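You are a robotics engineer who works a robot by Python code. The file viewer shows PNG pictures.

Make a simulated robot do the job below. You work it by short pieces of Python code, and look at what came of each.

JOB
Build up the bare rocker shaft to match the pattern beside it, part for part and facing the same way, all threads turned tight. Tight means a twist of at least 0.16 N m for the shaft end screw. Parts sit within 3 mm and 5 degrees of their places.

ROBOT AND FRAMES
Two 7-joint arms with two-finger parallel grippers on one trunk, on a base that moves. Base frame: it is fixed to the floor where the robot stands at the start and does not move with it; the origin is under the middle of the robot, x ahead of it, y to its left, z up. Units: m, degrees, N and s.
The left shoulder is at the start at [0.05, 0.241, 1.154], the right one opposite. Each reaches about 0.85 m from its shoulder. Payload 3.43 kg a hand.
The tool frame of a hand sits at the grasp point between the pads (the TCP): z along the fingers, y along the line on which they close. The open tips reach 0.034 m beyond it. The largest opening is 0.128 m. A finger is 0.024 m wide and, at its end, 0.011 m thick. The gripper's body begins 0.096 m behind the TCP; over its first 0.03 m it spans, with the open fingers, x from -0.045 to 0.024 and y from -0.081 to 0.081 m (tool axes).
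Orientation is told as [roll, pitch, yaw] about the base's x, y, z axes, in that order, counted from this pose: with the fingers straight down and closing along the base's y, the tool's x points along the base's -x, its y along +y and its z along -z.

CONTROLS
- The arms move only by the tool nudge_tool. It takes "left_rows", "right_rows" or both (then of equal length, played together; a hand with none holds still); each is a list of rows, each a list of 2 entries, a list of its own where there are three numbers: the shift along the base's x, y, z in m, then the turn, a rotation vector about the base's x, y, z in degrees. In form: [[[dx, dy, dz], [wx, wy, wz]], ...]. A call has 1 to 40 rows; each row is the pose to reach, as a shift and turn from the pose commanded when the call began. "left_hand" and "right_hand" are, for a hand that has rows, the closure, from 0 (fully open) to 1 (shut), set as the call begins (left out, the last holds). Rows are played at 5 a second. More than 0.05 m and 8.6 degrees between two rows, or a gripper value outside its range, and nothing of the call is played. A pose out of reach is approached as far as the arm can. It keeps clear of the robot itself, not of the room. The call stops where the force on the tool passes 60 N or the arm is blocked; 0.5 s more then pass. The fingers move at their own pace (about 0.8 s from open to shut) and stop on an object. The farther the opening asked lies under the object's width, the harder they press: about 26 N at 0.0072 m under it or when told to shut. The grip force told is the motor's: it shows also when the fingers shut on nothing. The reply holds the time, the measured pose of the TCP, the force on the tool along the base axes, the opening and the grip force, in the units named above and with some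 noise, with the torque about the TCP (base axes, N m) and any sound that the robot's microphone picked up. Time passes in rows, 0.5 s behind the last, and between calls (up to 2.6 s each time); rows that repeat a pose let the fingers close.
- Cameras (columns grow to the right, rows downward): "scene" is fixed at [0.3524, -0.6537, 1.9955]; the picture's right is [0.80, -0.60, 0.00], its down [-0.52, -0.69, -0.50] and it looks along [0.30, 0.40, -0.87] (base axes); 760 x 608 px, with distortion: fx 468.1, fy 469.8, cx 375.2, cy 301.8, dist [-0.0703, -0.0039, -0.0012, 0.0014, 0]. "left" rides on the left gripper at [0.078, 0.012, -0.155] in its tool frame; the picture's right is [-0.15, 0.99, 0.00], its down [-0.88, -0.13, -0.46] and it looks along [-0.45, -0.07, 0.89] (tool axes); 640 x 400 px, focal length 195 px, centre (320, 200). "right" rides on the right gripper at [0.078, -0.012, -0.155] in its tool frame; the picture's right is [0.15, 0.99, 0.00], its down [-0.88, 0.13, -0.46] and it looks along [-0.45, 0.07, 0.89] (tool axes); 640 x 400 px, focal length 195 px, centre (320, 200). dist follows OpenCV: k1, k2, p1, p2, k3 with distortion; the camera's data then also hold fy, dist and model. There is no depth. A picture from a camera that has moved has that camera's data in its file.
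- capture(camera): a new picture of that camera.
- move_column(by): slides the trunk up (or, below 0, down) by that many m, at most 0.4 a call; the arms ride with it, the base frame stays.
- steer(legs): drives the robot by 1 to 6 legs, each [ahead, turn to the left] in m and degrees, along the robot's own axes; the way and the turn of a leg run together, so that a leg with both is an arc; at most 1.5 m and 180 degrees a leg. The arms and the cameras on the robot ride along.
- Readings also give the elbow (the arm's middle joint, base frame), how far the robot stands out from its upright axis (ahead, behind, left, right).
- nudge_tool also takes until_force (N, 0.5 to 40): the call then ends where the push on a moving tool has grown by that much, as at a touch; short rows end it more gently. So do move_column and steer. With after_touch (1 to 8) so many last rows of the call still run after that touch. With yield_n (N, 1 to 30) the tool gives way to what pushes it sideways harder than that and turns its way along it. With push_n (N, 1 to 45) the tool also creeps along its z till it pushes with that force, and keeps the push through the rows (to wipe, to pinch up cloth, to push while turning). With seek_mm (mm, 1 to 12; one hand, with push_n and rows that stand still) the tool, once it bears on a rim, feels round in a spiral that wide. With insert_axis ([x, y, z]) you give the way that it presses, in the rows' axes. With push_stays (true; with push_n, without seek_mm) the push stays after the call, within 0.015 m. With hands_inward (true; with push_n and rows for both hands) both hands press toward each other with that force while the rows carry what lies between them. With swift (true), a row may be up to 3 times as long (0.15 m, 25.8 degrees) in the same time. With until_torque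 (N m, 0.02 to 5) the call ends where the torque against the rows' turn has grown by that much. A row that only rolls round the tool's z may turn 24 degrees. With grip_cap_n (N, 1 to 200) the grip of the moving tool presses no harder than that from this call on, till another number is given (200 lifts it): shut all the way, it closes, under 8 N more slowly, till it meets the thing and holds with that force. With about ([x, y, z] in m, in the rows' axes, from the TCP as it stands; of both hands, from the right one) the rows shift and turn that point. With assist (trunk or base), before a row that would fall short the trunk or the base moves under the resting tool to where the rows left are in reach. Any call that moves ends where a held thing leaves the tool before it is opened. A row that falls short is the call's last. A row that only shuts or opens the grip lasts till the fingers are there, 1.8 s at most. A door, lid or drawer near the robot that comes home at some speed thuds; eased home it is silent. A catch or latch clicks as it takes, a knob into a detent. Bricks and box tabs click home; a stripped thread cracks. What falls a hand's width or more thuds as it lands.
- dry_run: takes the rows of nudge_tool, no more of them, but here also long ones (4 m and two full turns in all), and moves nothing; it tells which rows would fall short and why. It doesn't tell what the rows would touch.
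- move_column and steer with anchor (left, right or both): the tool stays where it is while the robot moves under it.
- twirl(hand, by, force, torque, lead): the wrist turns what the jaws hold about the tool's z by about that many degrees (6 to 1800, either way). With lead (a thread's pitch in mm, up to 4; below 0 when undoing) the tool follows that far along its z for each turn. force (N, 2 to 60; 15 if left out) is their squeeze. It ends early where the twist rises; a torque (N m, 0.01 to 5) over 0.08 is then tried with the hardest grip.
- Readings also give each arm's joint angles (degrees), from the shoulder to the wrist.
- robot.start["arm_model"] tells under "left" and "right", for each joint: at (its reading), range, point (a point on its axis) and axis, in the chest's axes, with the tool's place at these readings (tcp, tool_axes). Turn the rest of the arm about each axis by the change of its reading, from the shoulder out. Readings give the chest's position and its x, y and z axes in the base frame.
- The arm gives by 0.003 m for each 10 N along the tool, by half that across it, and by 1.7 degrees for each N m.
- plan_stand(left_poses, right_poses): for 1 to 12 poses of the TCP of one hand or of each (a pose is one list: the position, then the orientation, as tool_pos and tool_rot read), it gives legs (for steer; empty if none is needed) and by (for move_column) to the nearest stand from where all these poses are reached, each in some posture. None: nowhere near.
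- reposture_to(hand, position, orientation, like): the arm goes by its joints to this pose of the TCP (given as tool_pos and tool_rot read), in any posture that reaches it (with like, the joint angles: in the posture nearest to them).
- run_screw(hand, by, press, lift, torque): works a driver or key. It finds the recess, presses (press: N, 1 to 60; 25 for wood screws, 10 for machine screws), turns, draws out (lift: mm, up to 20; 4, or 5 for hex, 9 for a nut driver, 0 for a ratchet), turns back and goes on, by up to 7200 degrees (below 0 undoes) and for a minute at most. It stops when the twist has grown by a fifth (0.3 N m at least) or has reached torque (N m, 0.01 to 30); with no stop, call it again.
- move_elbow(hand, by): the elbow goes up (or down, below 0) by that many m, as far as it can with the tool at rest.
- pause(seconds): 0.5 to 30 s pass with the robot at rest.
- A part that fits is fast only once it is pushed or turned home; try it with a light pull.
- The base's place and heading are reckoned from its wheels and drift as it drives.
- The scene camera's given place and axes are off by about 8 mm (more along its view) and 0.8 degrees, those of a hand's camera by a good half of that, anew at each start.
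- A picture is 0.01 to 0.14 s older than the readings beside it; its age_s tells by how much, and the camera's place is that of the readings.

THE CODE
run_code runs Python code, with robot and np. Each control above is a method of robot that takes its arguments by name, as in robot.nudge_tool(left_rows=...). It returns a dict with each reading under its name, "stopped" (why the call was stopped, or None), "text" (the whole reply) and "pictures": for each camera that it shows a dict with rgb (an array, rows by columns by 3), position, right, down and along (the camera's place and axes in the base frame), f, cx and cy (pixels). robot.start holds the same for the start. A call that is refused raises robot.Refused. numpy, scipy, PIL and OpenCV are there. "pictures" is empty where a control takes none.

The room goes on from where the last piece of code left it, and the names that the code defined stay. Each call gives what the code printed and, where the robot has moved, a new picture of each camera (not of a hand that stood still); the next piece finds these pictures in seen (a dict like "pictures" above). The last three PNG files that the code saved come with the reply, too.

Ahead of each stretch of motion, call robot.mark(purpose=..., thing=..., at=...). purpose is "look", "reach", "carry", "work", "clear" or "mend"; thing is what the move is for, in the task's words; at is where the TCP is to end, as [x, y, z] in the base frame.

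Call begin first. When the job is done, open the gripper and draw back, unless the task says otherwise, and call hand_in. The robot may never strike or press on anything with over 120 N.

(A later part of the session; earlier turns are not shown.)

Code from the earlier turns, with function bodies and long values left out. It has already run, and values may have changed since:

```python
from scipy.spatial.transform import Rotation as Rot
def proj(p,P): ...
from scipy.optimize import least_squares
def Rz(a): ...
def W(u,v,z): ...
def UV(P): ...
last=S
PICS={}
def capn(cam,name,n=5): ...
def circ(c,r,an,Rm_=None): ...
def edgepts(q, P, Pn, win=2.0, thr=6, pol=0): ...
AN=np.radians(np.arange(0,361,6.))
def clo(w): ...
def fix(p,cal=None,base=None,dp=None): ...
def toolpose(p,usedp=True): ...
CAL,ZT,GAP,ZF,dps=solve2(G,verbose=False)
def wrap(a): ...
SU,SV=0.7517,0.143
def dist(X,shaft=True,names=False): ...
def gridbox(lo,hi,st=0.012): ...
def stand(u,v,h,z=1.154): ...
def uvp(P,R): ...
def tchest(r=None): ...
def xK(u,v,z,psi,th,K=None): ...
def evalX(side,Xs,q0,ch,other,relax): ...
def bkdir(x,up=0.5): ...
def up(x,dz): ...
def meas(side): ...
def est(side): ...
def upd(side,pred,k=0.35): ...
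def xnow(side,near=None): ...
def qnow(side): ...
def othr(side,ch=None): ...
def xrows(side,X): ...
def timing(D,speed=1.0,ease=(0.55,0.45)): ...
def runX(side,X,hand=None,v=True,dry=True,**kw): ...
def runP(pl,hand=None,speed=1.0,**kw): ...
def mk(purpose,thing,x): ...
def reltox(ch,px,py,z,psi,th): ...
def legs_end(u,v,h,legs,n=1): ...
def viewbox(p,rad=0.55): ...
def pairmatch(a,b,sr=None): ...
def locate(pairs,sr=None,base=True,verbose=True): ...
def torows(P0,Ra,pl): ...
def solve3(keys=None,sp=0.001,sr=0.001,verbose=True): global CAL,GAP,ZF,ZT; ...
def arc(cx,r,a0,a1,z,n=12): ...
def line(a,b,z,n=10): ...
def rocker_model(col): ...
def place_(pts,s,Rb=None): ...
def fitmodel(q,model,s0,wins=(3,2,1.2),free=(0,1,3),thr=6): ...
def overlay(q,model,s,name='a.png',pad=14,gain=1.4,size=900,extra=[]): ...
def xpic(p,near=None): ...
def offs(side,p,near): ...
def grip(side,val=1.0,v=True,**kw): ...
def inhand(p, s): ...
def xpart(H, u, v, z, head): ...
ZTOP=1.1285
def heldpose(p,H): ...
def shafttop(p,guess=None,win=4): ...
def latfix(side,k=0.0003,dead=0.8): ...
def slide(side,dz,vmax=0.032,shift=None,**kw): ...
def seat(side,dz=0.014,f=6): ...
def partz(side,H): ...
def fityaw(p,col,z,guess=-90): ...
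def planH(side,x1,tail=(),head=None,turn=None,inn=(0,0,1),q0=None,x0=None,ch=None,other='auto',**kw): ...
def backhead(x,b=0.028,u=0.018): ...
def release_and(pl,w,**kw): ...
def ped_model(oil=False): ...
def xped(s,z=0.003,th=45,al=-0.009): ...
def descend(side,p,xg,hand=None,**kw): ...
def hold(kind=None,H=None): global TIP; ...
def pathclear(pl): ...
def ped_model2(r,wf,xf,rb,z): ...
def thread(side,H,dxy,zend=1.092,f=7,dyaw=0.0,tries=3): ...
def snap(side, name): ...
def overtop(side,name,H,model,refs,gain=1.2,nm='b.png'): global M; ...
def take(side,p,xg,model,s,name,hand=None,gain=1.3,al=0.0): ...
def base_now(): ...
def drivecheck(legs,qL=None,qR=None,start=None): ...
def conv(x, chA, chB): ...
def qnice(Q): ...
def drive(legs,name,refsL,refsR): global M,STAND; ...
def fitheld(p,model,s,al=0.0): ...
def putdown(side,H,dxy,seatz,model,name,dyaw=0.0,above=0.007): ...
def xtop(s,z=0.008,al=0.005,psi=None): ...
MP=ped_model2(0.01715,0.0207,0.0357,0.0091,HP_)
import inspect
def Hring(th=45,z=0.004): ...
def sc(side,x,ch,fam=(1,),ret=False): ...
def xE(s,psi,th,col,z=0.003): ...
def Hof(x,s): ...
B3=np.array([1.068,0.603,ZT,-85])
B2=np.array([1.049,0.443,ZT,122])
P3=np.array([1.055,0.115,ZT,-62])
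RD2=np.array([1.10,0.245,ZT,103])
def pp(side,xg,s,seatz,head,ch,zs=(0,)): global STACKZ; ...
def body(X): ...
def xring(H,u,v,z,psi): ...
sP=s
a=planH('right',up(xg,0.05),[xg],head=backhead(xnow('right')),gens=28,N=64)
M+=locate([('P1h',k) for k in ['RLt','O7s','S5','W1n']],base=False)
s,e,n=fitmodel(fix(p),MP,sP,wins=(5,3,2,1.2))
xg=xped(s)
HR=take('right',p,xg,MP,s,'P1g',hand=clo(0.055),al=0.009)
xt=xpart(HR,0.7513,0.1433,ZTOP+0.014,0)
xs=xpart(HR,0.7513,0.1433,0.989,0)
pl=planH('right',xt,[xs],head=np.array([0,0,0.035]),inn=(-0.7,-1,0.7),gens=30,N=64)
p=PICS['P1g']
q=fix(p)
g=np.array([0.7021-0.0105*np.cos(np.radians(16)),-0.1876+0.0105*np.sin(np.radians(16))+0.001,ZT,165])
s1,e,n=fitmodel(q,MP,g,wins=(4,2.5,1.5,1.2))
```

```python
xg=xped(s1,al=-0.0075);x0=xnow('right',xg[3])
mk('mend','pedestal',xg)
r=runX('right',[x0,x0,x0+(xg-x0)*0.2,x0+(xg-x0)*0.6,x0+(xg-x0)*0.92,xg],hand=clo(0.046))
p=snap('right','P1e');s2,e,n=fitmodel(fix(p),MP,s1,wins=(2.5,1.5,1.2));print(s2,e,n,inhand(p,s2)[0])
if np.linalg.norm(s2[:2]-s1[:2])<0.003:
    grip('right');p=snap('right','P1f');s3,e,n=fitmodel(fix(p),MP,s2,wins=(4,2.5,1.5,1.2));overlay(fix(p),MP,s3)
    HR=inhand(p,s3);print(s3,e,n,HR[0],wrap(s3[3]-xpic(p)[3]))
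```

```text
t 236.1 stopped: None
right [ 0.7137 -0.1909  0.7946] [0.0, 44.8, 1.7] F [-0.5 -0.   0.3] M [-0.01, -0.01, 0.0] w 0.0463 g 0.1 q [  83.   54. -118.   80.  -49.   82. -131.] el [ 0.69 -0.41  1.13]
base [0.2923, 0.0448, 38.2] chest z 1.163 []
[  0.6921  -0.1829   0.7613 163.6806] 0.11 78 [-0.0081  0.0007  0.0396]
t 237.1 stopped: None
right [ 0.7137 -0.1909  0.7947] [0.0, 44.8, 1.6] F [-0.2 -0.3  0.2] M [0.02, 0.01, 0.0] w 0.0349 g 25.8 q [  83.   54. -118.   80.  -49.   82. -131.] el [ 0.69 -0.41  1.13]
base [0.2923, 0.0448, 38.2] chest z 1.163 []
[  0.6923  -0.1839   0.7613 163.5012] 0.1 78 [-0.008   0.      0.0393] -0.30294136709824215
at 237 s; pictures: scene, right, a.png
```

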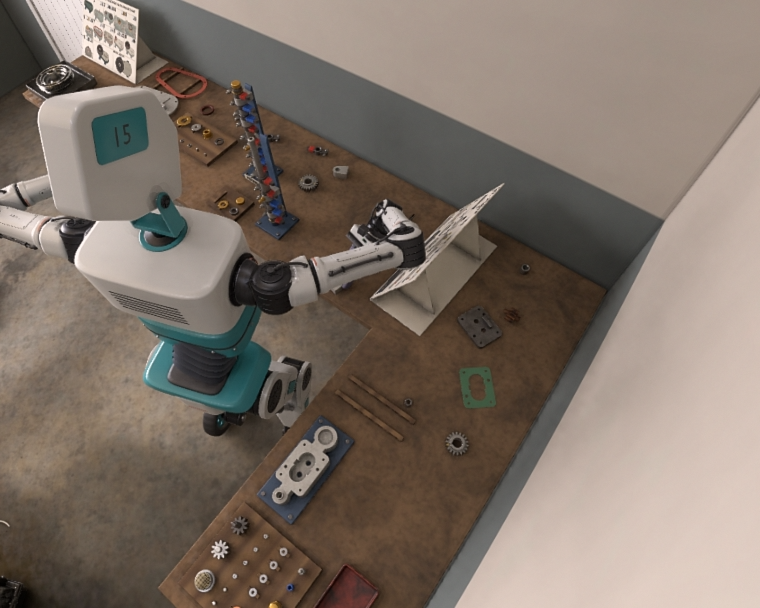

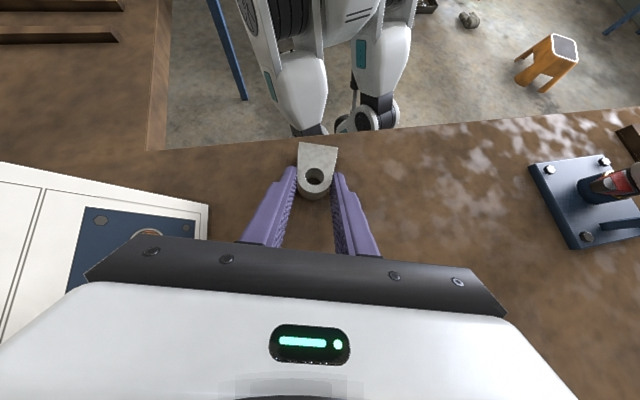

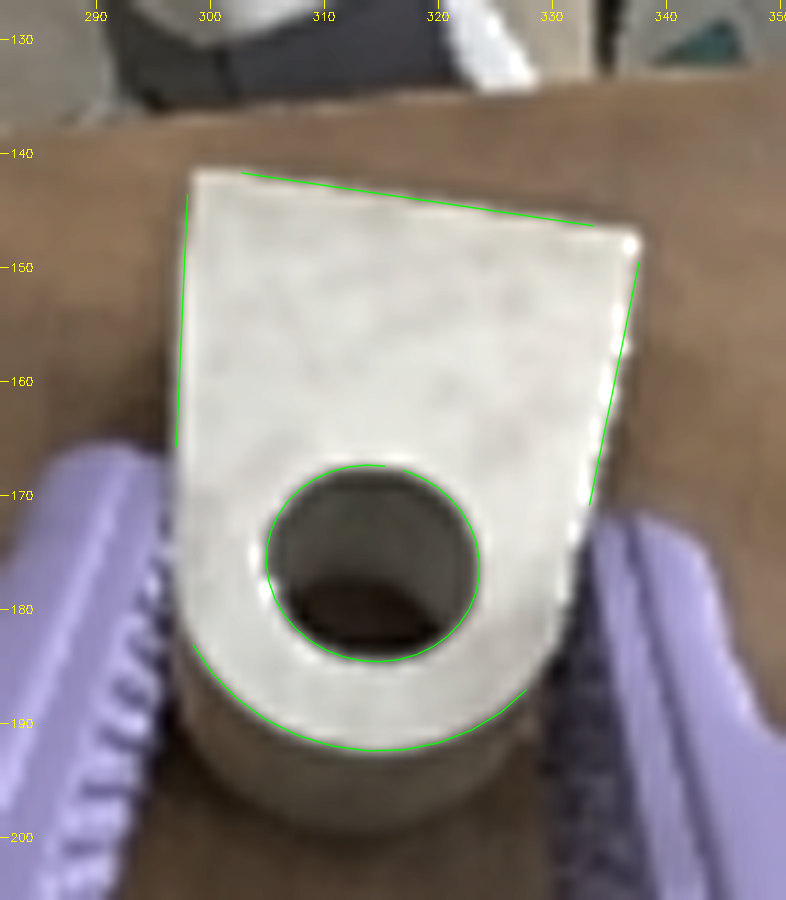

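```python
hold('ped',HR);STACKZ=0.989
xt=xpart(HR,0.7513,0.1433,ZTOP+0.014,0);xs=xpart(HR,0.7513,0.1433,0.989,0)
pl=planH('right',xt,[xs],head=np.array([0,0,0.035]),inn=(-0.7,-1,0.7),gens=30,N=64,turn=0);print(pathclear(pl))
assert pl['ok']
mk('carry','pedestal',xs)
runP(pl)
p,s0,s1=overtop('right','P1t',HR,MP,['W1t','P4t','O7t'])
print(partz('right',HR))
```

```text
OK  cost 15.2 rows 21 len 0.62 err 0.0000 mg 11 arm 0.052 hand 0.052 tip -0.000 body 0.024 rate 19 [124.   0. -90.  91. -98. 104. 106.] [ 111.   -2. -103.  101. -110.   96.  122.]
[ 26  64  86 105 122 139 156 168 179 193 207 197 189 183 179 175 154 125  93  62  40  18  14]
t 242.2 stopped: None
right [0.7287 0.1408 1.1777] [-0.2, 45.2, -161.9] F [ 0.4 -0.  -1.6] M [-0.02, 0.03, 0.05] w 0.0349 g 25.6 q [129.   0. -95.  92. -94.  99. 107.] el [ 0.64 -0.15  1.36]
base [0.2923, 0.0448, 38.1] chest z 1.1633 []
  q-pred [ 5.  0. -5.  1.  5. -5.  1.]
{('P1t', 'W1t'): (141, 0.12), ('P1t', 'P4t'): (168, 0.13), ('P1t', 'O7t'): (184, 0.12)}
P1t [ 0.6 -2.1 -0.3 -0.8  0.4 -1.3]
BASE [ 0.0027  0.0041 -0.6635]
part [0.7512 0.1401 1.1435 0.0736] refit [0.7506 0.1402 1.1435 0.3857] 0.19 77
[0.7512 0.1428 1.143  0.0395]
at 242 s; pictures: scene, right, b.png
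```

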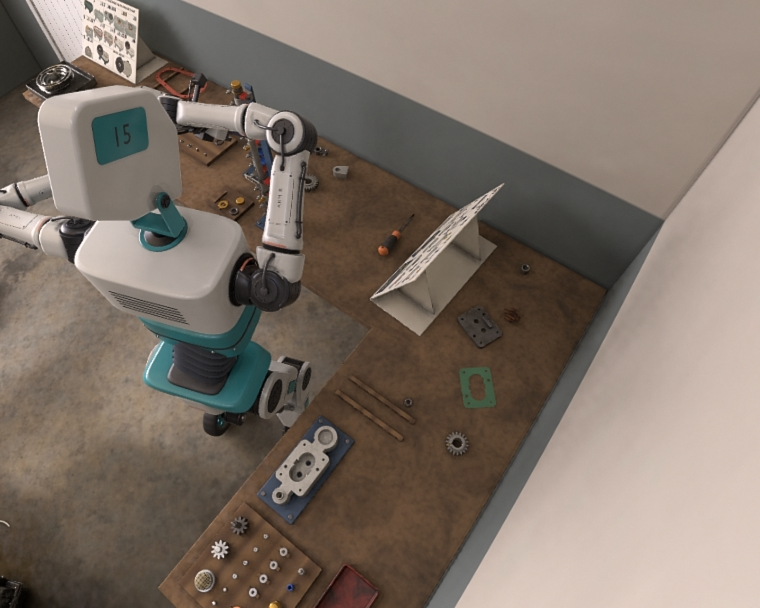

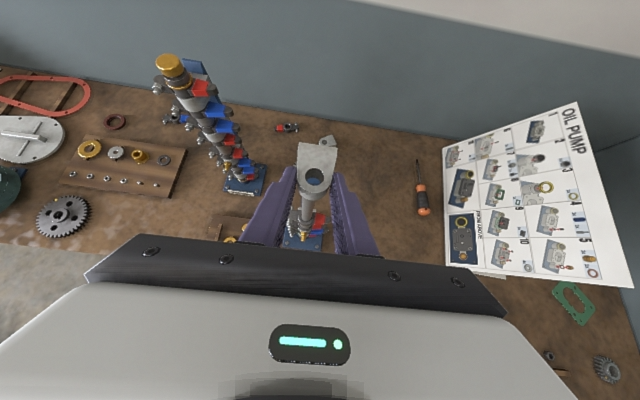

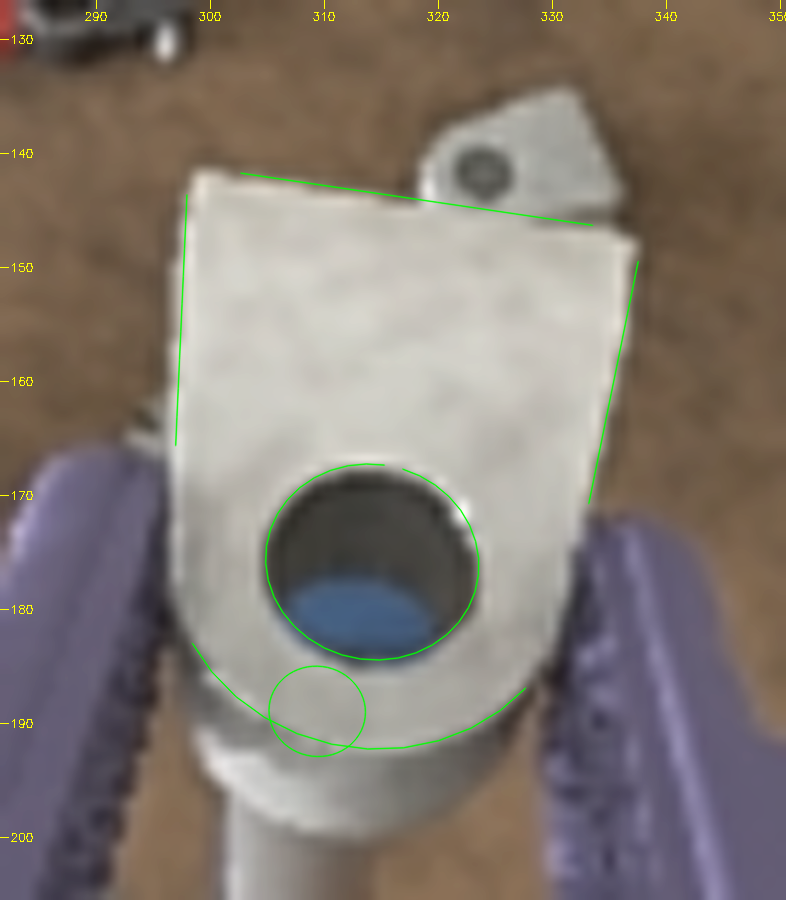

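```python
def shaftlat(p,zs):
    # lateral offset of the shaft's silhouette from its expected place, along the picture's right
    q=fix(p);c=UV(q['position']);out=[]
    g=q['rgb'].astype(float)
    for z in zs:
        d=np.array([SU-c[0],SV-c[1]]);d/=np.linalg.norm(d);n=np.array([d[1],-d[0]]);t=np.linspace(-0.016,0.016,129)
        px=proj(q,np.array([W(SU+n[0]*a,SV+n[1]*a,z) for a in t]))
        from scipy.ndimage import map_coordinates as mc
        I=np.stack([mc(g[...,k],[px[:,1],px[:,0]],order=3) for k in range(3)],1);G=np.linalg.norm(np.gradient(I,axis=0),axis=1)
        a=t[np.argmax(G*(np.abs(t+0.009)<0.003))];b=t[np.argmax(G*(np.abs(t-0.009)<0.003))];out.append((round(a*1000,1),round(b*1000,1)))
    return np.round(n,2),out
print(shaftlat(p,[1.085,1.075,1.06,1.045,1.03]))
q=fix(p);L=[proj(q,np.array([W(SU,SV+d,z) for z in(1.128,1.0)])) for d in(-0.009,0.009)]
overlay(q,MP[:1],s1,'a.png',extra=L,pad=30)
```

```text
(array([-0., -1.]), [(np.float64(-8.8), np.float64(7.8)), (np.float64(-8.8), np.float64(9.8)), (np.float64(-8.5), np.float64(9.8)), (np.float64(-8.5), np.float64(9.3)), (np.float64(-8.5), np.float64(9.5))])
at 242 s; pictures: a.png
```

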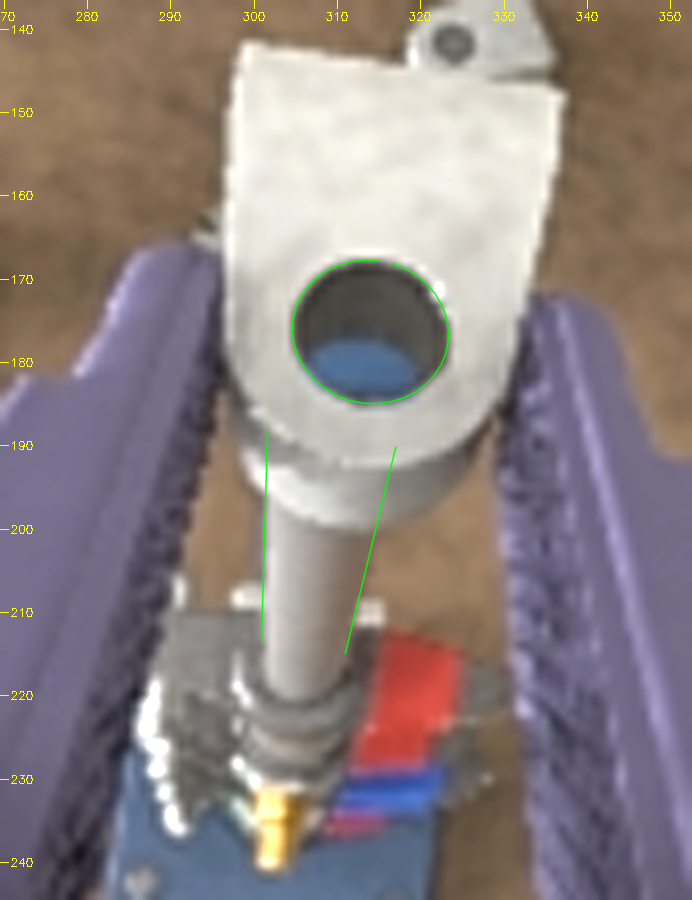

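```python
ok,p=putdown('right',HR,[0.0002,0.0022],0.989,MP,'P1')
```

```text
t 244.1 stopped: stopped in row 7 (right hand): the force on the tool changed by as much as was asked; the commanded pose now lies on the row's line, as far along as the tool got
right [0.7292 0.1447 1.1541] [0.1, 45.1, -161.8] F [0.2 0.  0.8] M [0.02, -0.01, -0.03] w 0.0349 g 26.0 q [127.  -1. -97.  94. -95.  98. 109.] el [ 0.65 -0.14  1.35]
base [0.2923, 0.0448, 38.2] chest z 1.1633 []
   part [ 0.7515  0.1442  1.1202 -0.1022]
t 245.3 stopped: stopped in row 3 (right hand): the force on the tool changed by as much as was asked; the commanded pose now lies on the row's line, as far along as the tool got
right [0.7292 0.1451 1.1536] [0.2, 45.1, -162.1] F [-1.4 -1.5  0. ] M [-0.01, -0.02, -0.02] w 0.0344 g 25.4 q [127.  -1. -97.  93. -95.  98. 109.] el [ 0.65 -0.14  1.35]
base [0.2923, 0.0448, 38.1] chest z 1.1633 []
   part [ 0.7523  0.144   1.1205 -0.3946]
t 246.5 stopped: stopped in row 3 (right hand): the force on the tool changed by as much as was asked; the commanded pose now lies on the row's line, as far along as the tool got
right [0.7295 0.1445 1.1534] [0.2, 45.4, -162.3] F [ 1.4 -2.6  1. ] M [-0.1, -0.06, -0.08] w 0.0344 g 25.9 q [127.  -1. -97.  93. -95.  98. 110.] el [ 0.65 -0.14  1.35]
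base [0.2923, 0.0448, 38.1] chest z 1.1633 []
   part [ 0.752   0.1444  1.1195 -0.5625]
False [ 0.752   0.1444  1.1195 -0.5399]
at 246 s; pictures: scene, right, a.png
```

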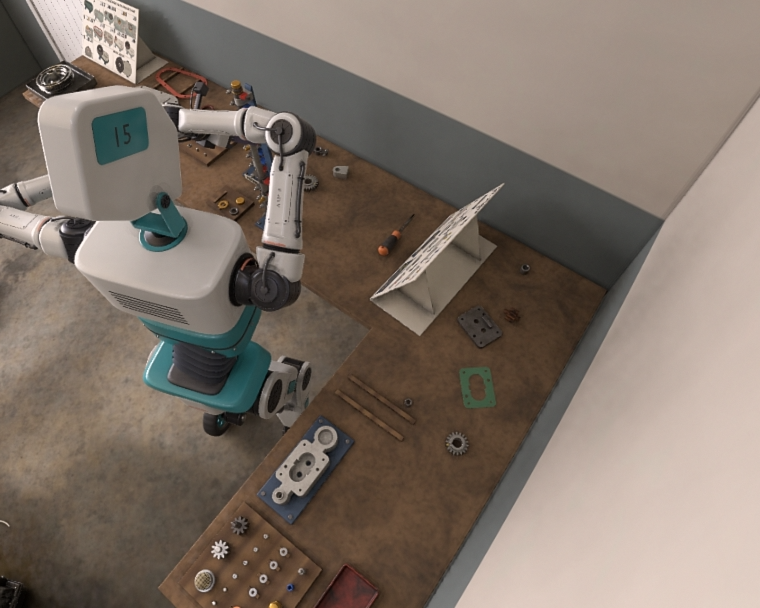

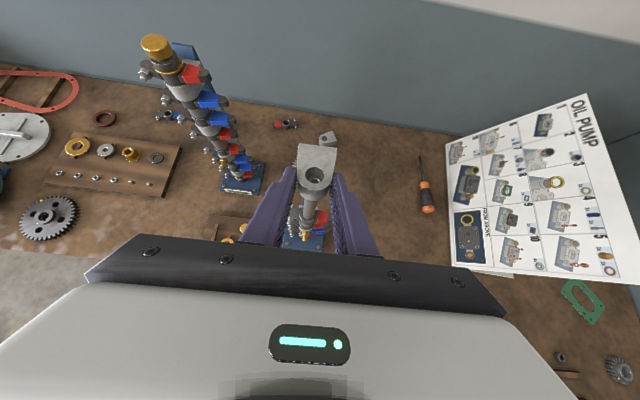

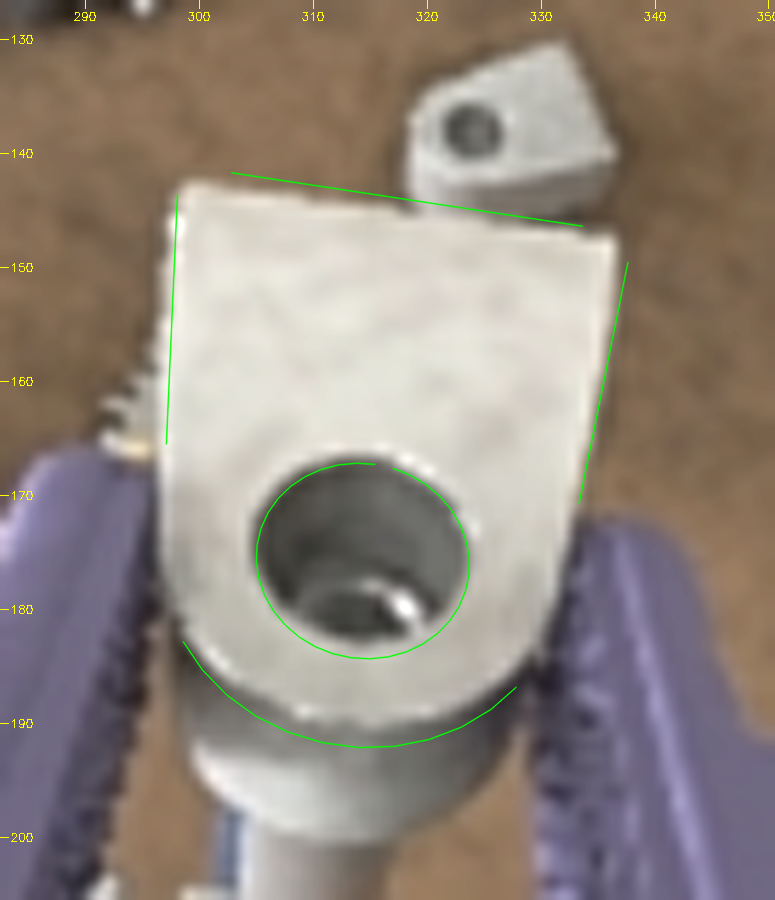

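```python
def fit6(q,model,s0,R0_=None,wins=(3,2,1.2),thr=5,prior=(0.003,0.003,0.003,0.2,0.2,0.2)):
    P=np.array(s0[:3],float);R=Rz(s0[3]) if R0_ is None else R0_;x=np.zeros(6)
    def T(pts,x):
        X=P+x[:3]+pts@(Rot.from_rotvec(x[3:]).as_matrix()@R).T;return np.array([W(*a) for a in X])
    for win in wins:
        E=[]
        for pts,pol in model:
            e,n,ok=edgepts(q,T(pts,x),T(pts*[1.05,1.05,1],x),win,thr,pol);E.append((pts[ok],e[ok],n[ok]))
        pts,e,n=[np.concatenate([a[i] for a in E]) for i in range(3)]
        f=lambda y:np.r_[((proj(q,T(pts,y))-e)*n).sum(1),0.3*y/np.array(prior)]
        r=least_squares(f,x,loss='cauchy',f_scale=0.3,x_scale=[0.001]*3+[0.02]*3);x=r.x
    return P+x[:3],np.degrees(x[3:]),round(float(np.median(np.abs(r.fun[:-6]))),2),len(pts),[proj(q,T(m[0],x)) for m in model]
p=snap('right','P1x');q=fix(p);s0,Rp=heldpose(p,HR)
print(MP[1][0][:2],MP[4][0][:2])
MPb=MP+[(arc(0,0.017,140,220,0.0003,10),0)]
for tl in(0,8):
    R_=Rot.from_euler('y',tl,degrees=True).as_matrix()@Rp;c=Rp@np.array([0.008,0,0.02]);s_=s0.copy();s_[:3]+=c-R_@np.array([0.008,0,0.02])
    P,w,e,n,L=fit6(q,MPb,s_,R_);print(tl,s0,P,w,e,n)
overlay(q,MP[:1],s0,'a.png',extra=L,pad=30)
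print(shaftlat(p,[1.08,1.07,1.06,1.045]));print(last['text'][:400])
```

```text
[[-0.0098  0.014   0.024 ]
 [-0.0121  0.0121  0.024 ]] [[ 0.0357 -0.016   0.024 ]
 [ 0.0357 -0.0124  0.024 ]]
0 [ 0.752   0.1444  1.1195 -0.5399] [0.7496 0.1442 1.1216] [-1.2094  6.8876  0.4867] 0.1 86
8 [ 0.752   0.1444  1.1195 -0.5399] [0.7496 0.1442 1.1217] [-1.2301 -1.0792  0.5738] 0.1 86
(array([-0.08, -1.  ]), [(np.float64(-10.8), np.float64(8.5)), (np.float64(-9.5), np.float64(6.2)), (np.float64(-9.8), np.float64(8.8)), (np.float64(-9.5), np.float64(8.5))])
time_s: 246.5
left_tool_pos: [0.367, 0.5766, 0.9214]
left_tool_rot: [-0.1, 25.0, -142.2]
left_contact_force: [0.4, -0.5, -0.5]
left_moment: [0.05, 0.0, 0.01]
left_grip_width: 0.0366
left_gripper_force: 0.0
left_joint angles: [66.8, 93.4, -74.2, 134.2, -111.9, 65.4, 45.4]
left_elbow: [-0.0125, 0.51, 1.1678]
right_tool_pos: [0.6473, 0.3572, 1.1534]
right_tool_rot: [0.2, 45.4, -162.3]
right_contact_f
at 246 s; pictures: a.png
```

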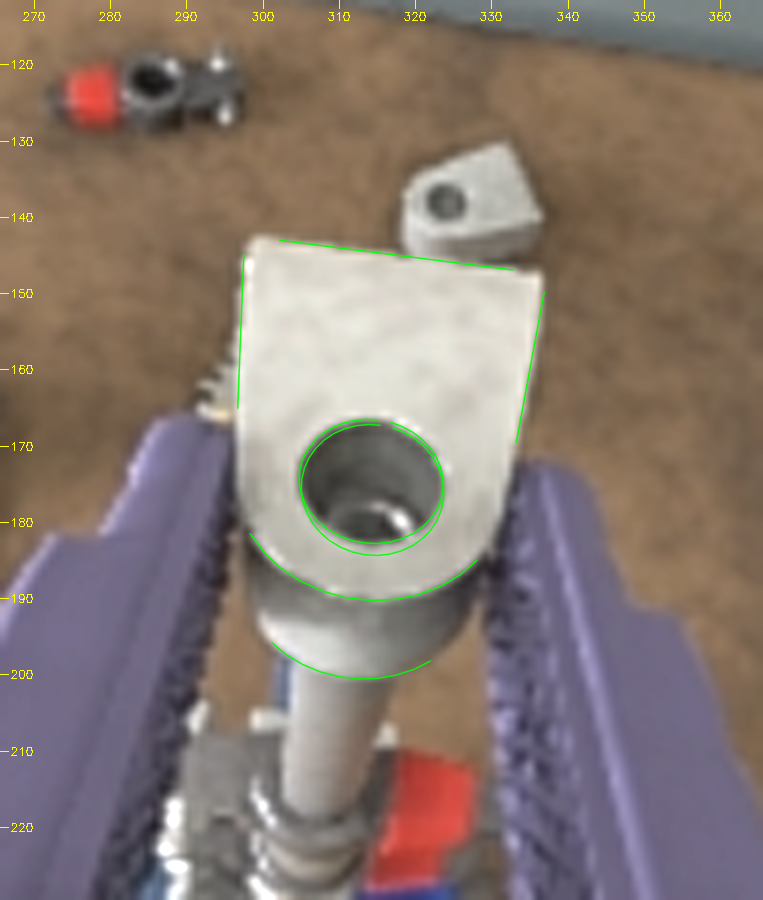

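```python
P,w,e,n,L=fit6(q,MPb,s0,Rp)
Rpart=Rot.from_rotvec(np.radians([0,w[1],w[2]])).as_matrix()@Rp
Pt,Rt=uvp(*toolpose(p));HR=(Rt.T@(P-Pt),Rt.T@Rpart);print(HR[0])
x1=xpart(HR,0.7511,0.1436,1.1228,0);xs=xpart(HR,0.7511,0.1436,0.989,0);x0=xnow('right');print(x0,x1)
hold('ped',HR);o=evalX('right',np.array([np.vstack([np.linspace(x0,x1,4),np.linspace(x1,xs,6)])]),qnow('right'),tchest(),othr('left',tchest()) if 0 else None,0)
print({k:np.round(o[k][0],3) for k in('ca','ch','cb','mg')})
mk('mend','pedestal',x1)
r=runX('right',[x0+(x1-x0)*f for f in(0.2,0.5,0.8,1.0)])
p=snap('right','P1y');q=fix(p);s0,Rp=heldpose(p,HR);P,w,e,n,L=fit6(q,MPb,s0,Rp);print(s0,P,w,e,n)
overlay(q,MP[:1],s0,'a.png',extra=L+[proj(q,circ(W(SU,SV,ZTOP),0.0049,AN))],pad=30);print(shaftlat(p,[1.08,1.07,1.06,1.045]))
```

```text
[-0.0082  0.0003  0.0362]
[ 0.7296  0.1447  1.1528 -0.2612 45.419   0.1723] [ 0.7278  0.1439  1.1517 -0.204  51.7238 -0.0709]
{'ca': array([0.146, 0.146, 0.146, 0.146, 0.146, 0.13 , 0.116, 0.106, 0.101, 0.1  ]), 'ch': array([0.126, 0.126, 0.126, 0.126, 0.126, 0.106, 0.089, 0.078, 0.075, 0.075]), 'cb': array([0.023, 0.022, 0.021, 0.02 , 0.02 , 0.018, 0.017, 0.015, 0.013, 0.011]), 'mg': array([16.791, 16.684, 16.517, 16.292, 16.292, 17.42 , 18.53 , 17.711, 16.523, 15.219])}
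t 247.4 stopped: None
right [0.7274 0.1457 1.1524] [-0.2, 50.8, -162.2] F [ 0.5 -0.3 -2.1] M [-0.03, 0.02, -0.04] w 0.0344 g 25.4 q [128.  -2. -99.  97. -99.  98. 114.] el [ 0.64 -0.14  1.35]
base [0.2923, 0.0448, 38.2] chest z 1.1633 []
[0.7509 0.144  1.1227 0.2951] [0.7508 0.144  1.1229] [-1.2726 -0.1622 -0.043 ] 0.1 88
(array([-0.06, -1.  ]), [(np.float64(-9.5), np.float64(9.0)), (np.float64(-9.3), np.float64(8.8)), (np.float64(-9.0), np.float64(9.0)), (np.float64(-9.0), np.float64(9.0))])
at 247 s; pictures: scene, right, a.png
```

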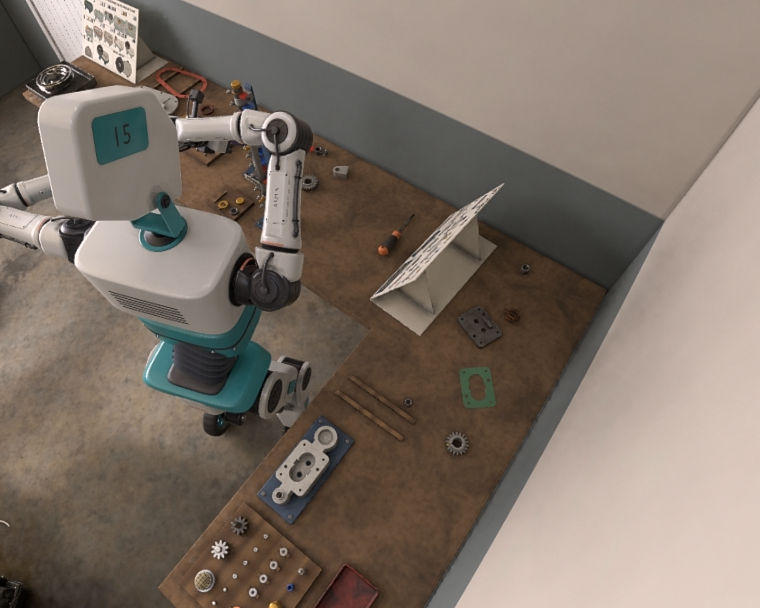

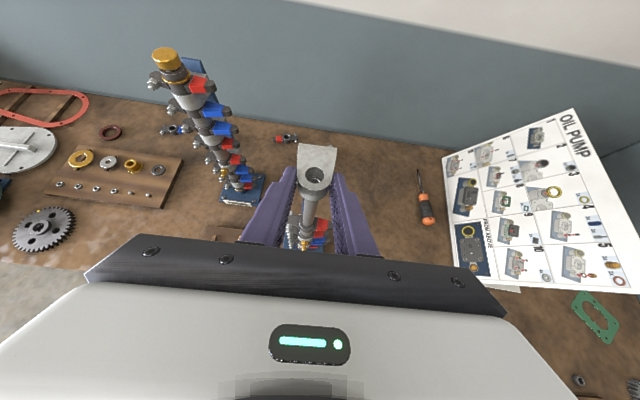

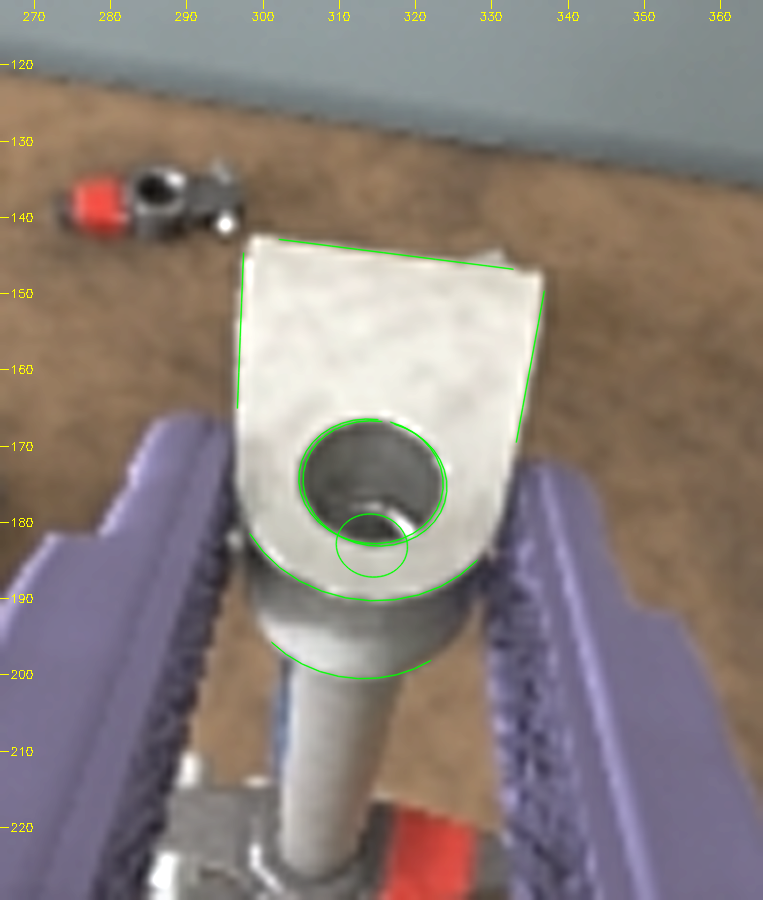

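```python
mk('carry','pedestal',xs)
ok=thread('right',HR,[0.0005,-0.0009],f=4.5,tries=1)
p=snap('right','P1z');q=fix(p);s0,Rp=heldpose(p,HR);P,w,e,n,L=fit6(q,MPb,s0,Rp);print(ok,s0,P,w,e,n)
overlay(q,MP[:1],s0,'a.png',extra=L+[proj(q,circ(W(SU,SV,ZTOP),0.0049,AN))],pad=30)
```

```text
t 249.0 stopped: stopped in row 5 (right hand): the force on the tool changed by as much as was asked; the commanded pose now lies on the row's line, as far along as the tool got
right [0.7255 0.1449 1.1401] [-0.4, 51.2, -162.3] F [-0.8 -1.2 -0.8] M [0.0, 0.09, -0.05] w 0.0344 g 25.3 q [ 128.   -2. -100.   98. -100.   98.  116.] el [ 0.64 -0.13  1.35]
base [0.2923, 0.0448, 38.2] chest z 1.1633 []
   part [0.7496 0.1446 1.1106 0.3434]
False [0.7496 0.1446 1.1106 0.3378] [0.749  0.1443 1.1112] [-1.8761  1.3613  0.1716] 0.1 87
at 249 s; pictures: scene, right, a.png
```

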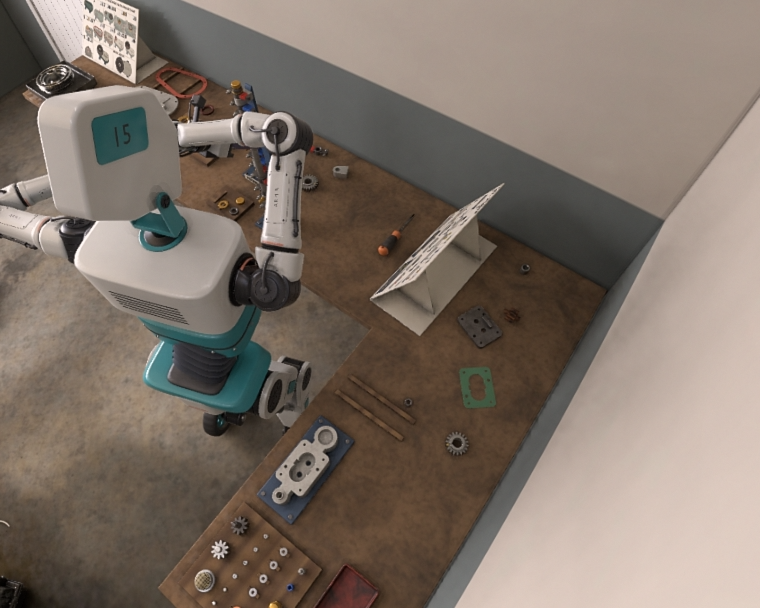

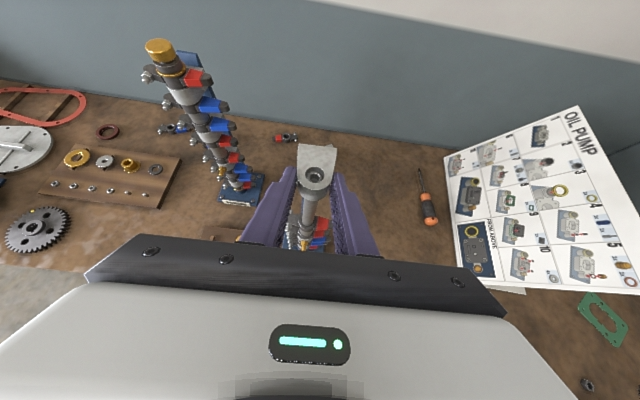

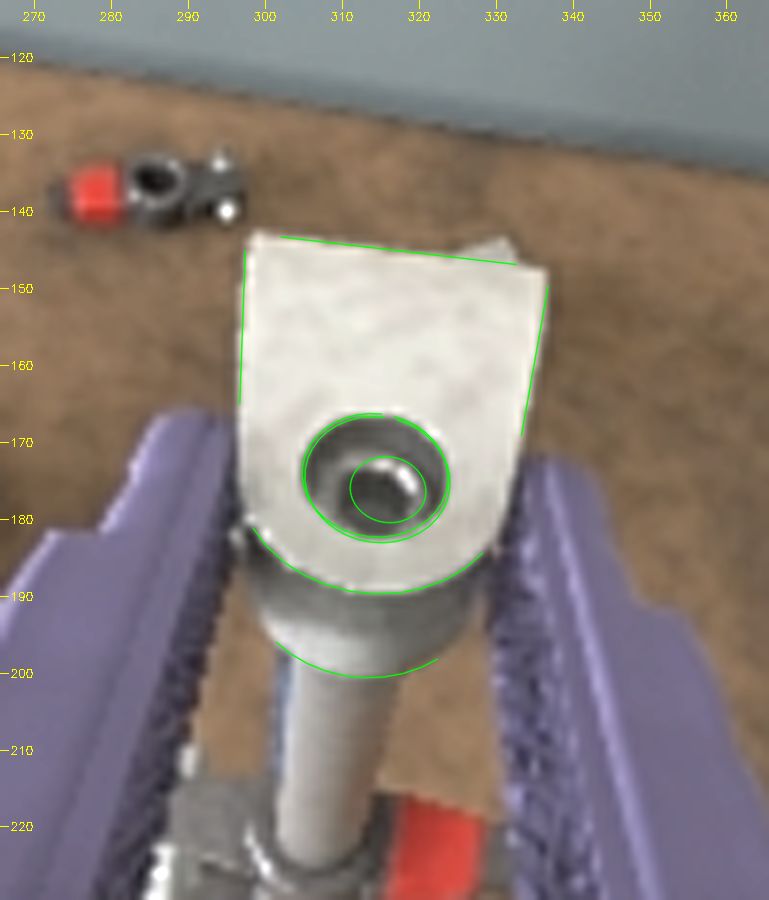

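```python
ok=thread('right',HR,latfix('right',0.0004,0.5)[:2],f=6,tries=1)
p=snap('right','P1v');q=fix(p);s0,Rp=heldpose(p,HR);P,w,e,n,L=fit6(q,MPb,s0,Rp);print(ok,s0,P,w,e,n)
overlay(q,MP[:1],s0,'a.png',extra=L,pad=30)
if ok:
    slide('right',partz('right',HR)[2]-0.989-0.007);seat('right',0.016);print('seated',partz('right',HR))
    p=snap('right','P1s');s0,Rp=heldpose(p,HR);overlay(fix(p),MP,s0,'b.png',pad=35)
```

```text
t 250.2 stopped: None
right [0.7257 0.1444 1.1232] [-0.5, 51.2, -162.2] F [-3.2 -1.   1.3] M [0.07, -0.01, 0.01] w 0.0344 g 25.5 q [ 126.   -3. -101.  100. -101.   97.  118.] el [ 0.65 -0.13  1.34]
base [0.2923, 0.0448, 38.1] chest z 1.1635 []
   part [0.7495 0.144  1.0927 0.4004]
True [0.7495 0.144  1.0927 0.4399] [0.7491 0.144  1.0933] [-1.3878  0.4592 -0.1709] 0.19 82
t 251.7 stopped: None
right [0.7273 0.1432 1.0263] [-0.7, 51.3, -162.1] F [-0.4  3.5  1.3] M [0.1, 0.0, 0.09] w 0.0344 g 26.4 q [ 117.   -6. -109.  104. -109.   94.  129.] el [ 0.66 -0.11  1.3 ]
base [0.2924, 0.0448, 38.1] chest z 1.1635 []
t 253.0 stopped: stopped in row 4 (right hand): the force on the tool changed by as much as was asked; the commanded pose now lies on the row's line, as far along as the tool got
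right [0.7266 0.1444 1.0195] [-0.5, 51.6, -162.4] F [-1.   0.7  1.2] M [0.01, 0.01, 0.0] w 0.0347 g 25.4 q [ 116.   -7. -110.  103. -110.   94.  130.] el [ 0.66 -0.1   1.29]
base [0.2923, 0.0448, 38.1] chest z 1.1635 []
seated [0.7506 0.1441 0.99   0.3526]
at 253 s; pictures: scene, right, a.png, b.png
```

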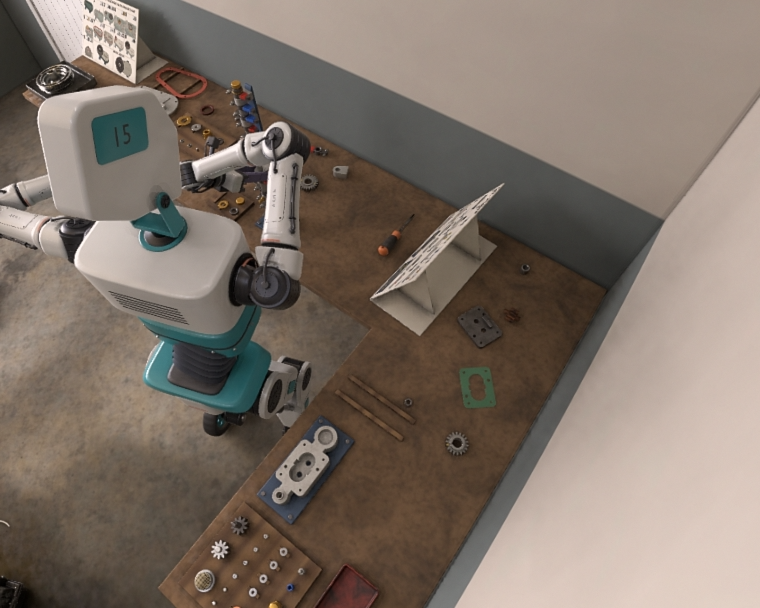

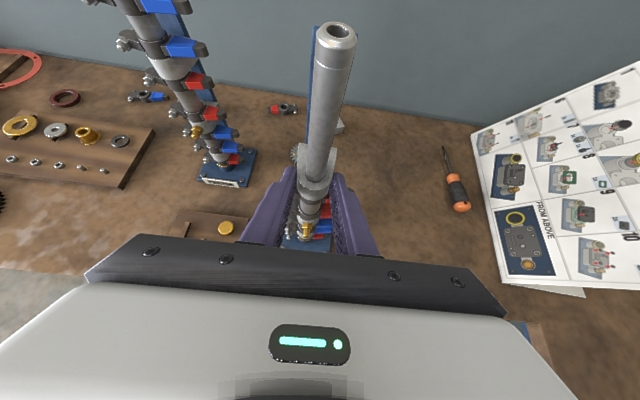

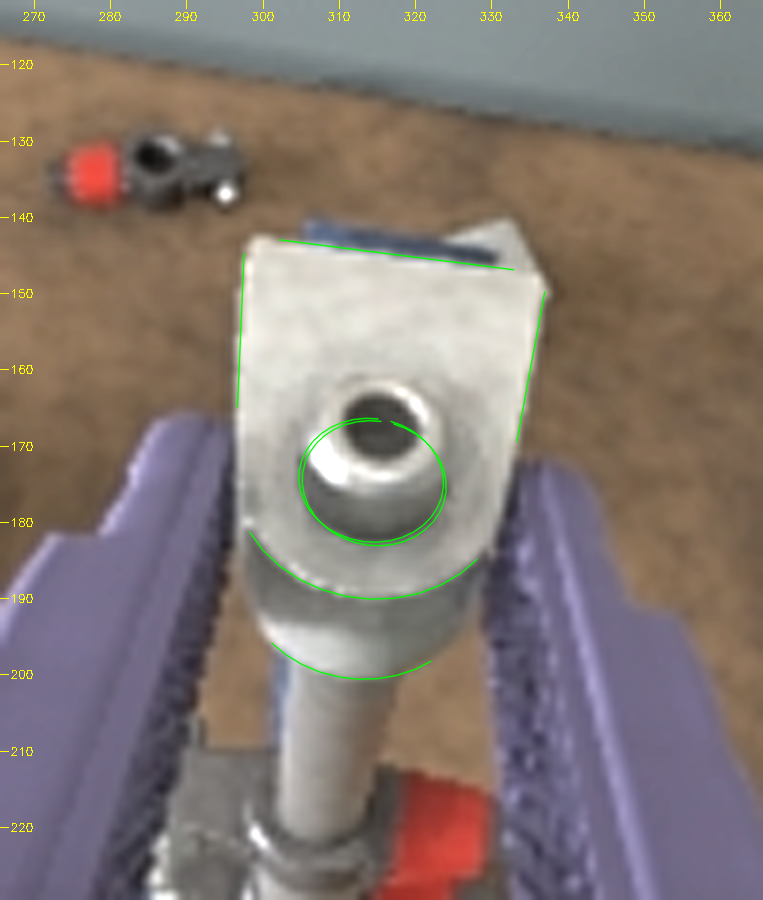

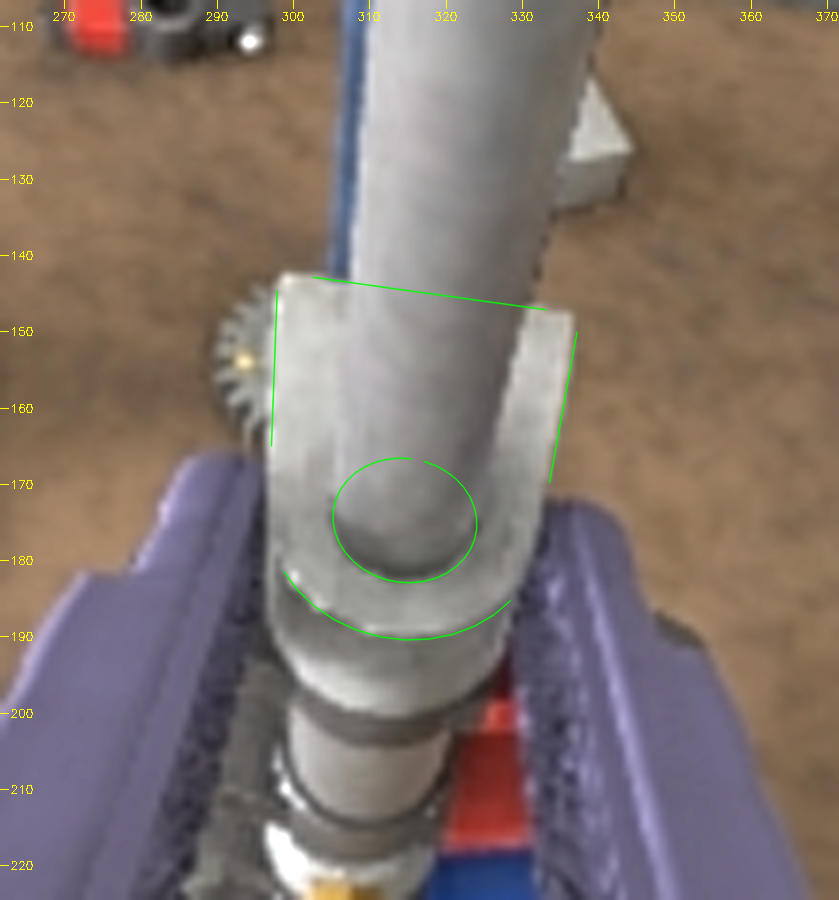

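```python
hold();STACKZ=1.014
S2=np.array([1.069,-0.627,ZT,0]);u0,v0,h0,z0=base_now();print(base_now())
for s_,t_ in[(0.10,-3),(0.12,-8),(0.13,-12),(0.145,-16),(0.155,-22)]:
    e=legs_end(u0,v0,h0,[[s_,t_]])[-1];ch=stand(*e,1.16)
    bd=dist(gridbox([-0.26,-0.2,0],[0.13,0.2,0.001],0.03)@Rz(e[2]).T+[e[0],e[1],0.74],names=True)['table'].min()
    print(s_,t_,np.round(e,3),'body %.3f'%bd)
    for th in(45,55):print('   ',th,[(ps,round(float(sc('right',xK(*S2[:2],ZT+0.004,ps,th),ch)),1)) for ps in(-10,0,10,20,30)])
```

```text
(np.float64(0.2919362716935343), np.float64(-0.04178285325839326), np.float64(20.38740225367289), np.float64(1.1634999999999998))
0.1 -3 [ 0.387 -0.009 17.387] body 0.052
    45 [(-10, 1.2), (0, 0.8), (10, -1.0), (20, -1.0), (30, -1.0)]
    55 [(-10, 1.1), (0, 1.0), (10, -0.4), (20, -1.0), (30, -1.0)]
0.12 -8 [ 0.407 -0.008 12.387] body 0.045
    45 [(-10, 1.3), (0, 1.0), (10, 0.2), (20, -1.0), (30, -1.0)]
    55 [(-10, 1.3), (0, 1.2), (10, 0.3), (20, -1.0), (30, -1.0)]
0.13 -12 [ 0.418 -0.01   8.387] body 0.047
    45 [(-10, 1.4), (0, 1.1), (10, 0.3), (20, -1.0), (30, -1.0)]
    55 [(-10, 1.3), (0, 1.3), (10, 0.4), (20, -1.0), (30, -1.0)]
0.145 -16 [ 0.433 -0.011  4.387] body 0.044
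    45 [(-10, 1.6), (0, 1.2), (10, 0.4), (20, -1.0), (30, -1.0)]
    55 [(-10, 1.4), (0, 1.4), (10, 0.5), (20, -1.0), (30, -1.0)]
0.155 -22 [ 0.444 -0.017 -1.613] body 0.043
    45 [(-10, 1.6), (0, 1.1), (10, 0.4), (20, -1.0), (30, -1.0)]
    55 [(-10, 1.6), (0, 1.4), (10, 0.5), (20, -1.0), (30, -1.0)]
at 253 s; pictures: none, as the robot has not moved
```

```python
for s_,t_ in[(0.13,-12),(0.145,-16)]:
    e=legs_end(u0,v0,h0,[[s_,t_]])[-1];ch=stand(*e,1.16)
    for th in(25,30,35):print('   ',th,[(ps,round(float(sc('right',xK(*S2[:2],ZT+0.004,ps,th),ch)),1)) for ps in(-40,-30,-20,-10,0)])
for st in[(0.44,0.2,0),(0.435,0.2,4),(0.43,0.2,-5)]:
    ch=stand(*st,1.16);print(st);STACKZ=1.032
    for th in(25,35,45):print('   ',th,[(ps,round(float(min(sc('right',xK(SU,SV,z,ps,th),ch) for z in(1.036,1.147))),1)) for ps in(0,30,60,90,110,130,150,180)])
    print('  blue3 E',[pp('left',xE(B3,5,th,'blue'),B3,1.014,-90,ch) for th in(10,15,20,30)])
    print('  blue2 E',[pp('left',xE(B2,32,th,'blue'),B2,1.054,-90,ch) for th in(-5,0,5,10)])
    print('  ped3',[pp('right',xtop(P3,psi=ps),P3,1.072,0,ch) for ps in(-62,118)],' red2',[pp('right',xE(RD2,13,th,'red'),RD2,1.096,-90,ch) for th in(20,25,30,35)])
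STACKZ=1.014
```

```text
25 [(-40, 0.3), (-30, 0.3), (-20, 0.2), (-10, -1.0), (0, -1.0)]
    30 [(-40, 0.3), (-30, 0.7), (-20, 0.8), (-10, 0.5), (0, 0.1)]
    35 [(-40, 0.0), (-30, 0.5), (-20, 1.2), (-10, 1.0), (0, 0.5)]
    25 [(-40, 0.4), (-30, 0.4), (-20, 0.3), (-10, 0.1), (0, -1.0)]
    30 [(-40, 0.3), (-30, 0.7), (-20, 0.9), (-10, 0.6), (0, 0.2)]
    35 [(-40, 0.0), (-30, 0.5), (-20, 1.2), (-10, 1.1), (0, 0.6)]
(0.44, 0.2, 0)
    25 [(0, 0.6), (30, 0.3), (60, 0.5), (90, 1.0), (110, 1.5), (130, 1.6), (150, 1.6), (180, 1.1)]
    35 [(0, -0.3), (30, -0.3), (60, -0.0), (90, 0.8), (110, 1.5), (130, 1.8), (150, 1.5), (180, 0.7)]
    45 [(0, -1.0), (30, -0.9), (60, -0.5), (90, 0.6), (110, 1.5), (130, 1.9), (150, 1.4), (180, 0.2)]
  blue3 E [(1.1, 0.9), (1.8, 0.9), (2.4, 1.0), (2.0, 0.1)]
  blue2 E [(0.2, 1.4), (0.9, 1.3), (1.1, 1.2), (0.7, 1.2)]
  ped3 [(0.4, 1.6), (0.4, 1.6)]  red2 [(-0.7, 1.3), (-0.0, 1.1), (0.3, 0.9), (0.3, 0.6)]
(0.435, 0.2, 4)
    25 [(0, 0.5), (30, 0.2), (60, 0.3), (90, 0.9), (110, 1.3), (130, 1.6), (150, 1.6), (180, 1.1)]
    35 [(0, -0.3), (30, -0.4), (60, -0.2), (90, 0.6), (110, 1.3), (130, 1.8), (150, 1.5), (180, 0.7)]
    45 [(0, -1.0), (30, -1.0), (60, -0.7), (90, 0.5), (110, 1.3), (130, 1.9), (150, 1.4), (180, 0.3)]
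  blue3 E [(0.8, 0.9), (1.5, 0.9), (2.1, 0.9), (2.0, 0.1)]
  blue2 E [(0.1, 1.1), (0.7, 1.0), (1.0, 0.9), (0.7, 0.8)]
  ped3 [(0.8, 1.5), (0.8, 1.5)]  red2 [(-0.0, 1.3), (0.4, 1.1), (0.6, 0.9), (0.3, 0.7)]
(0.43, 0.2, -5)
    25 [(0, 0.9), (30, 0.7), (60, 0.9), (90, 1.4), (110, 1.6), (130, 1.6), (150, 1.6), (180, 1.0)]
    35 [(0, 0.1), (30, 0.0), (60, 0.3), (90, 1.2), (110, 1.8), (130, 1.8), (150, 1.4), (180, 0.4)]
    45 [(0, -1.0), (30, -0.6), (60, -0.1), (90, 1.0), (110, 2.0), (130, 1.9), (150, 1.1), (180, -0.2)]
  blue3 E [(1.1, 0.9), (1.8, 0.9), (2.4, 1.0), (2.0, 0.6)]
  blue2 E [(0.2, 1.7), (0.9, 1.6), (1.1, 1.6), (0.7, 1.5)]
  ped3 [(-1.0, 1.6), (-1.0, 1.6)]  red2 [(-1.0, 1.2), (-1.0, 0.9), (-0.8, 0.6), (-0.3, 0.4)]
at 253 s; pictures: none, as the robot has not moved
```

```python
ch=tchest();R13={}
for legs,ps in[([[0.105,-2]],-12),([[0.105,-2]],-5)]:
    e=legs_end(u0,v0,h0,legs)[-1];chC=stand(*e,z0)
    xg=xK(*S2[:2],ZT+0.004,ps,45);xh=up(xg,0.055);xp=conv(xh,chC,ch);print(np.round(xp,3))
    a=planH('right',xp,[],head=backhead(xnow('right')),inn=(-1,-0.2,0.5),gens=28,N=64);R13[ps]=a;print(pathclear(a))
    drivecheck(legs,qR=a['q'])
    o=evalX('right',np.linspace(xh,xg,4)[None],a['q'],chC,None,0);print({k:np.round(o[k][0].min(),3) for k in('ca','ch','cb','mg')},o['E'].max(),np.round(o['Q'][0,-1]))
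```

```text
[  0.977  -0.635   0.851 -10.     45.      0.   ]
OK  cost 15.1 rows 22 len 1.02 err 0.0000 mg 16 arm 0.094 hand 0.065 tip 0.000 body 0.034 rate 12 [  98.   88. -131.   60.  -67.   17.   -7.] [  98.   88. -131.   60.  -67.   17.   -7.]
[  6  27  44  72 107 144 183 223 263 277 245 212 178 144 112  83  63  60  76 104 134 142 139  96  77]
end [ 0.391 -0.007 18.387] {'left': array([0.244, 0.186, 0.142]), 'right': array([0.07 , 0.045, 0.077])} body 0.037
{'ca': np.float64(0.046), 'ch': np.float64(0.042), 'cb': np.float64(0.155), 'mg': np.float64(14.685)} 0.0001336805856434313 [  73.   81. -120.   53.  -26.   10.  -39.]
[ 0.977 -0.637  0.851 -3.    45.     0.   ]
OK  cost 15.6 rows 22 len 1.01 err 0.0001 mg 17 arm 0.104 hand 0.078 tip -0.000 body 0.033 rate 14 [  91.   87. -127.   55.  -37.   21.  -40.] [  91.   87. -127.   55.  -37.   21.  -40.]
[  6  28  46  77 115 154 194 236 278 265 231 196 161 127  95  70  60  68  94 128 134 140  96  77]
end [ 0.391 -0.007 18.387] {'left': array([0.244, 0.186, 0.142]), 'right': array([0.078, 0.06 , 0.077])} body 0.037
{'ca': np.float64(0.047), 'ch': np.float64(0.06), 'cb': np.float64(0.154), 'mg': np.float64(20.384)} 2.5799643327154303e-05 [  70.   80. -119.   46.   -0.   19.  -68.]
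at 253 s; pictures: none, as the robot has not moved
```

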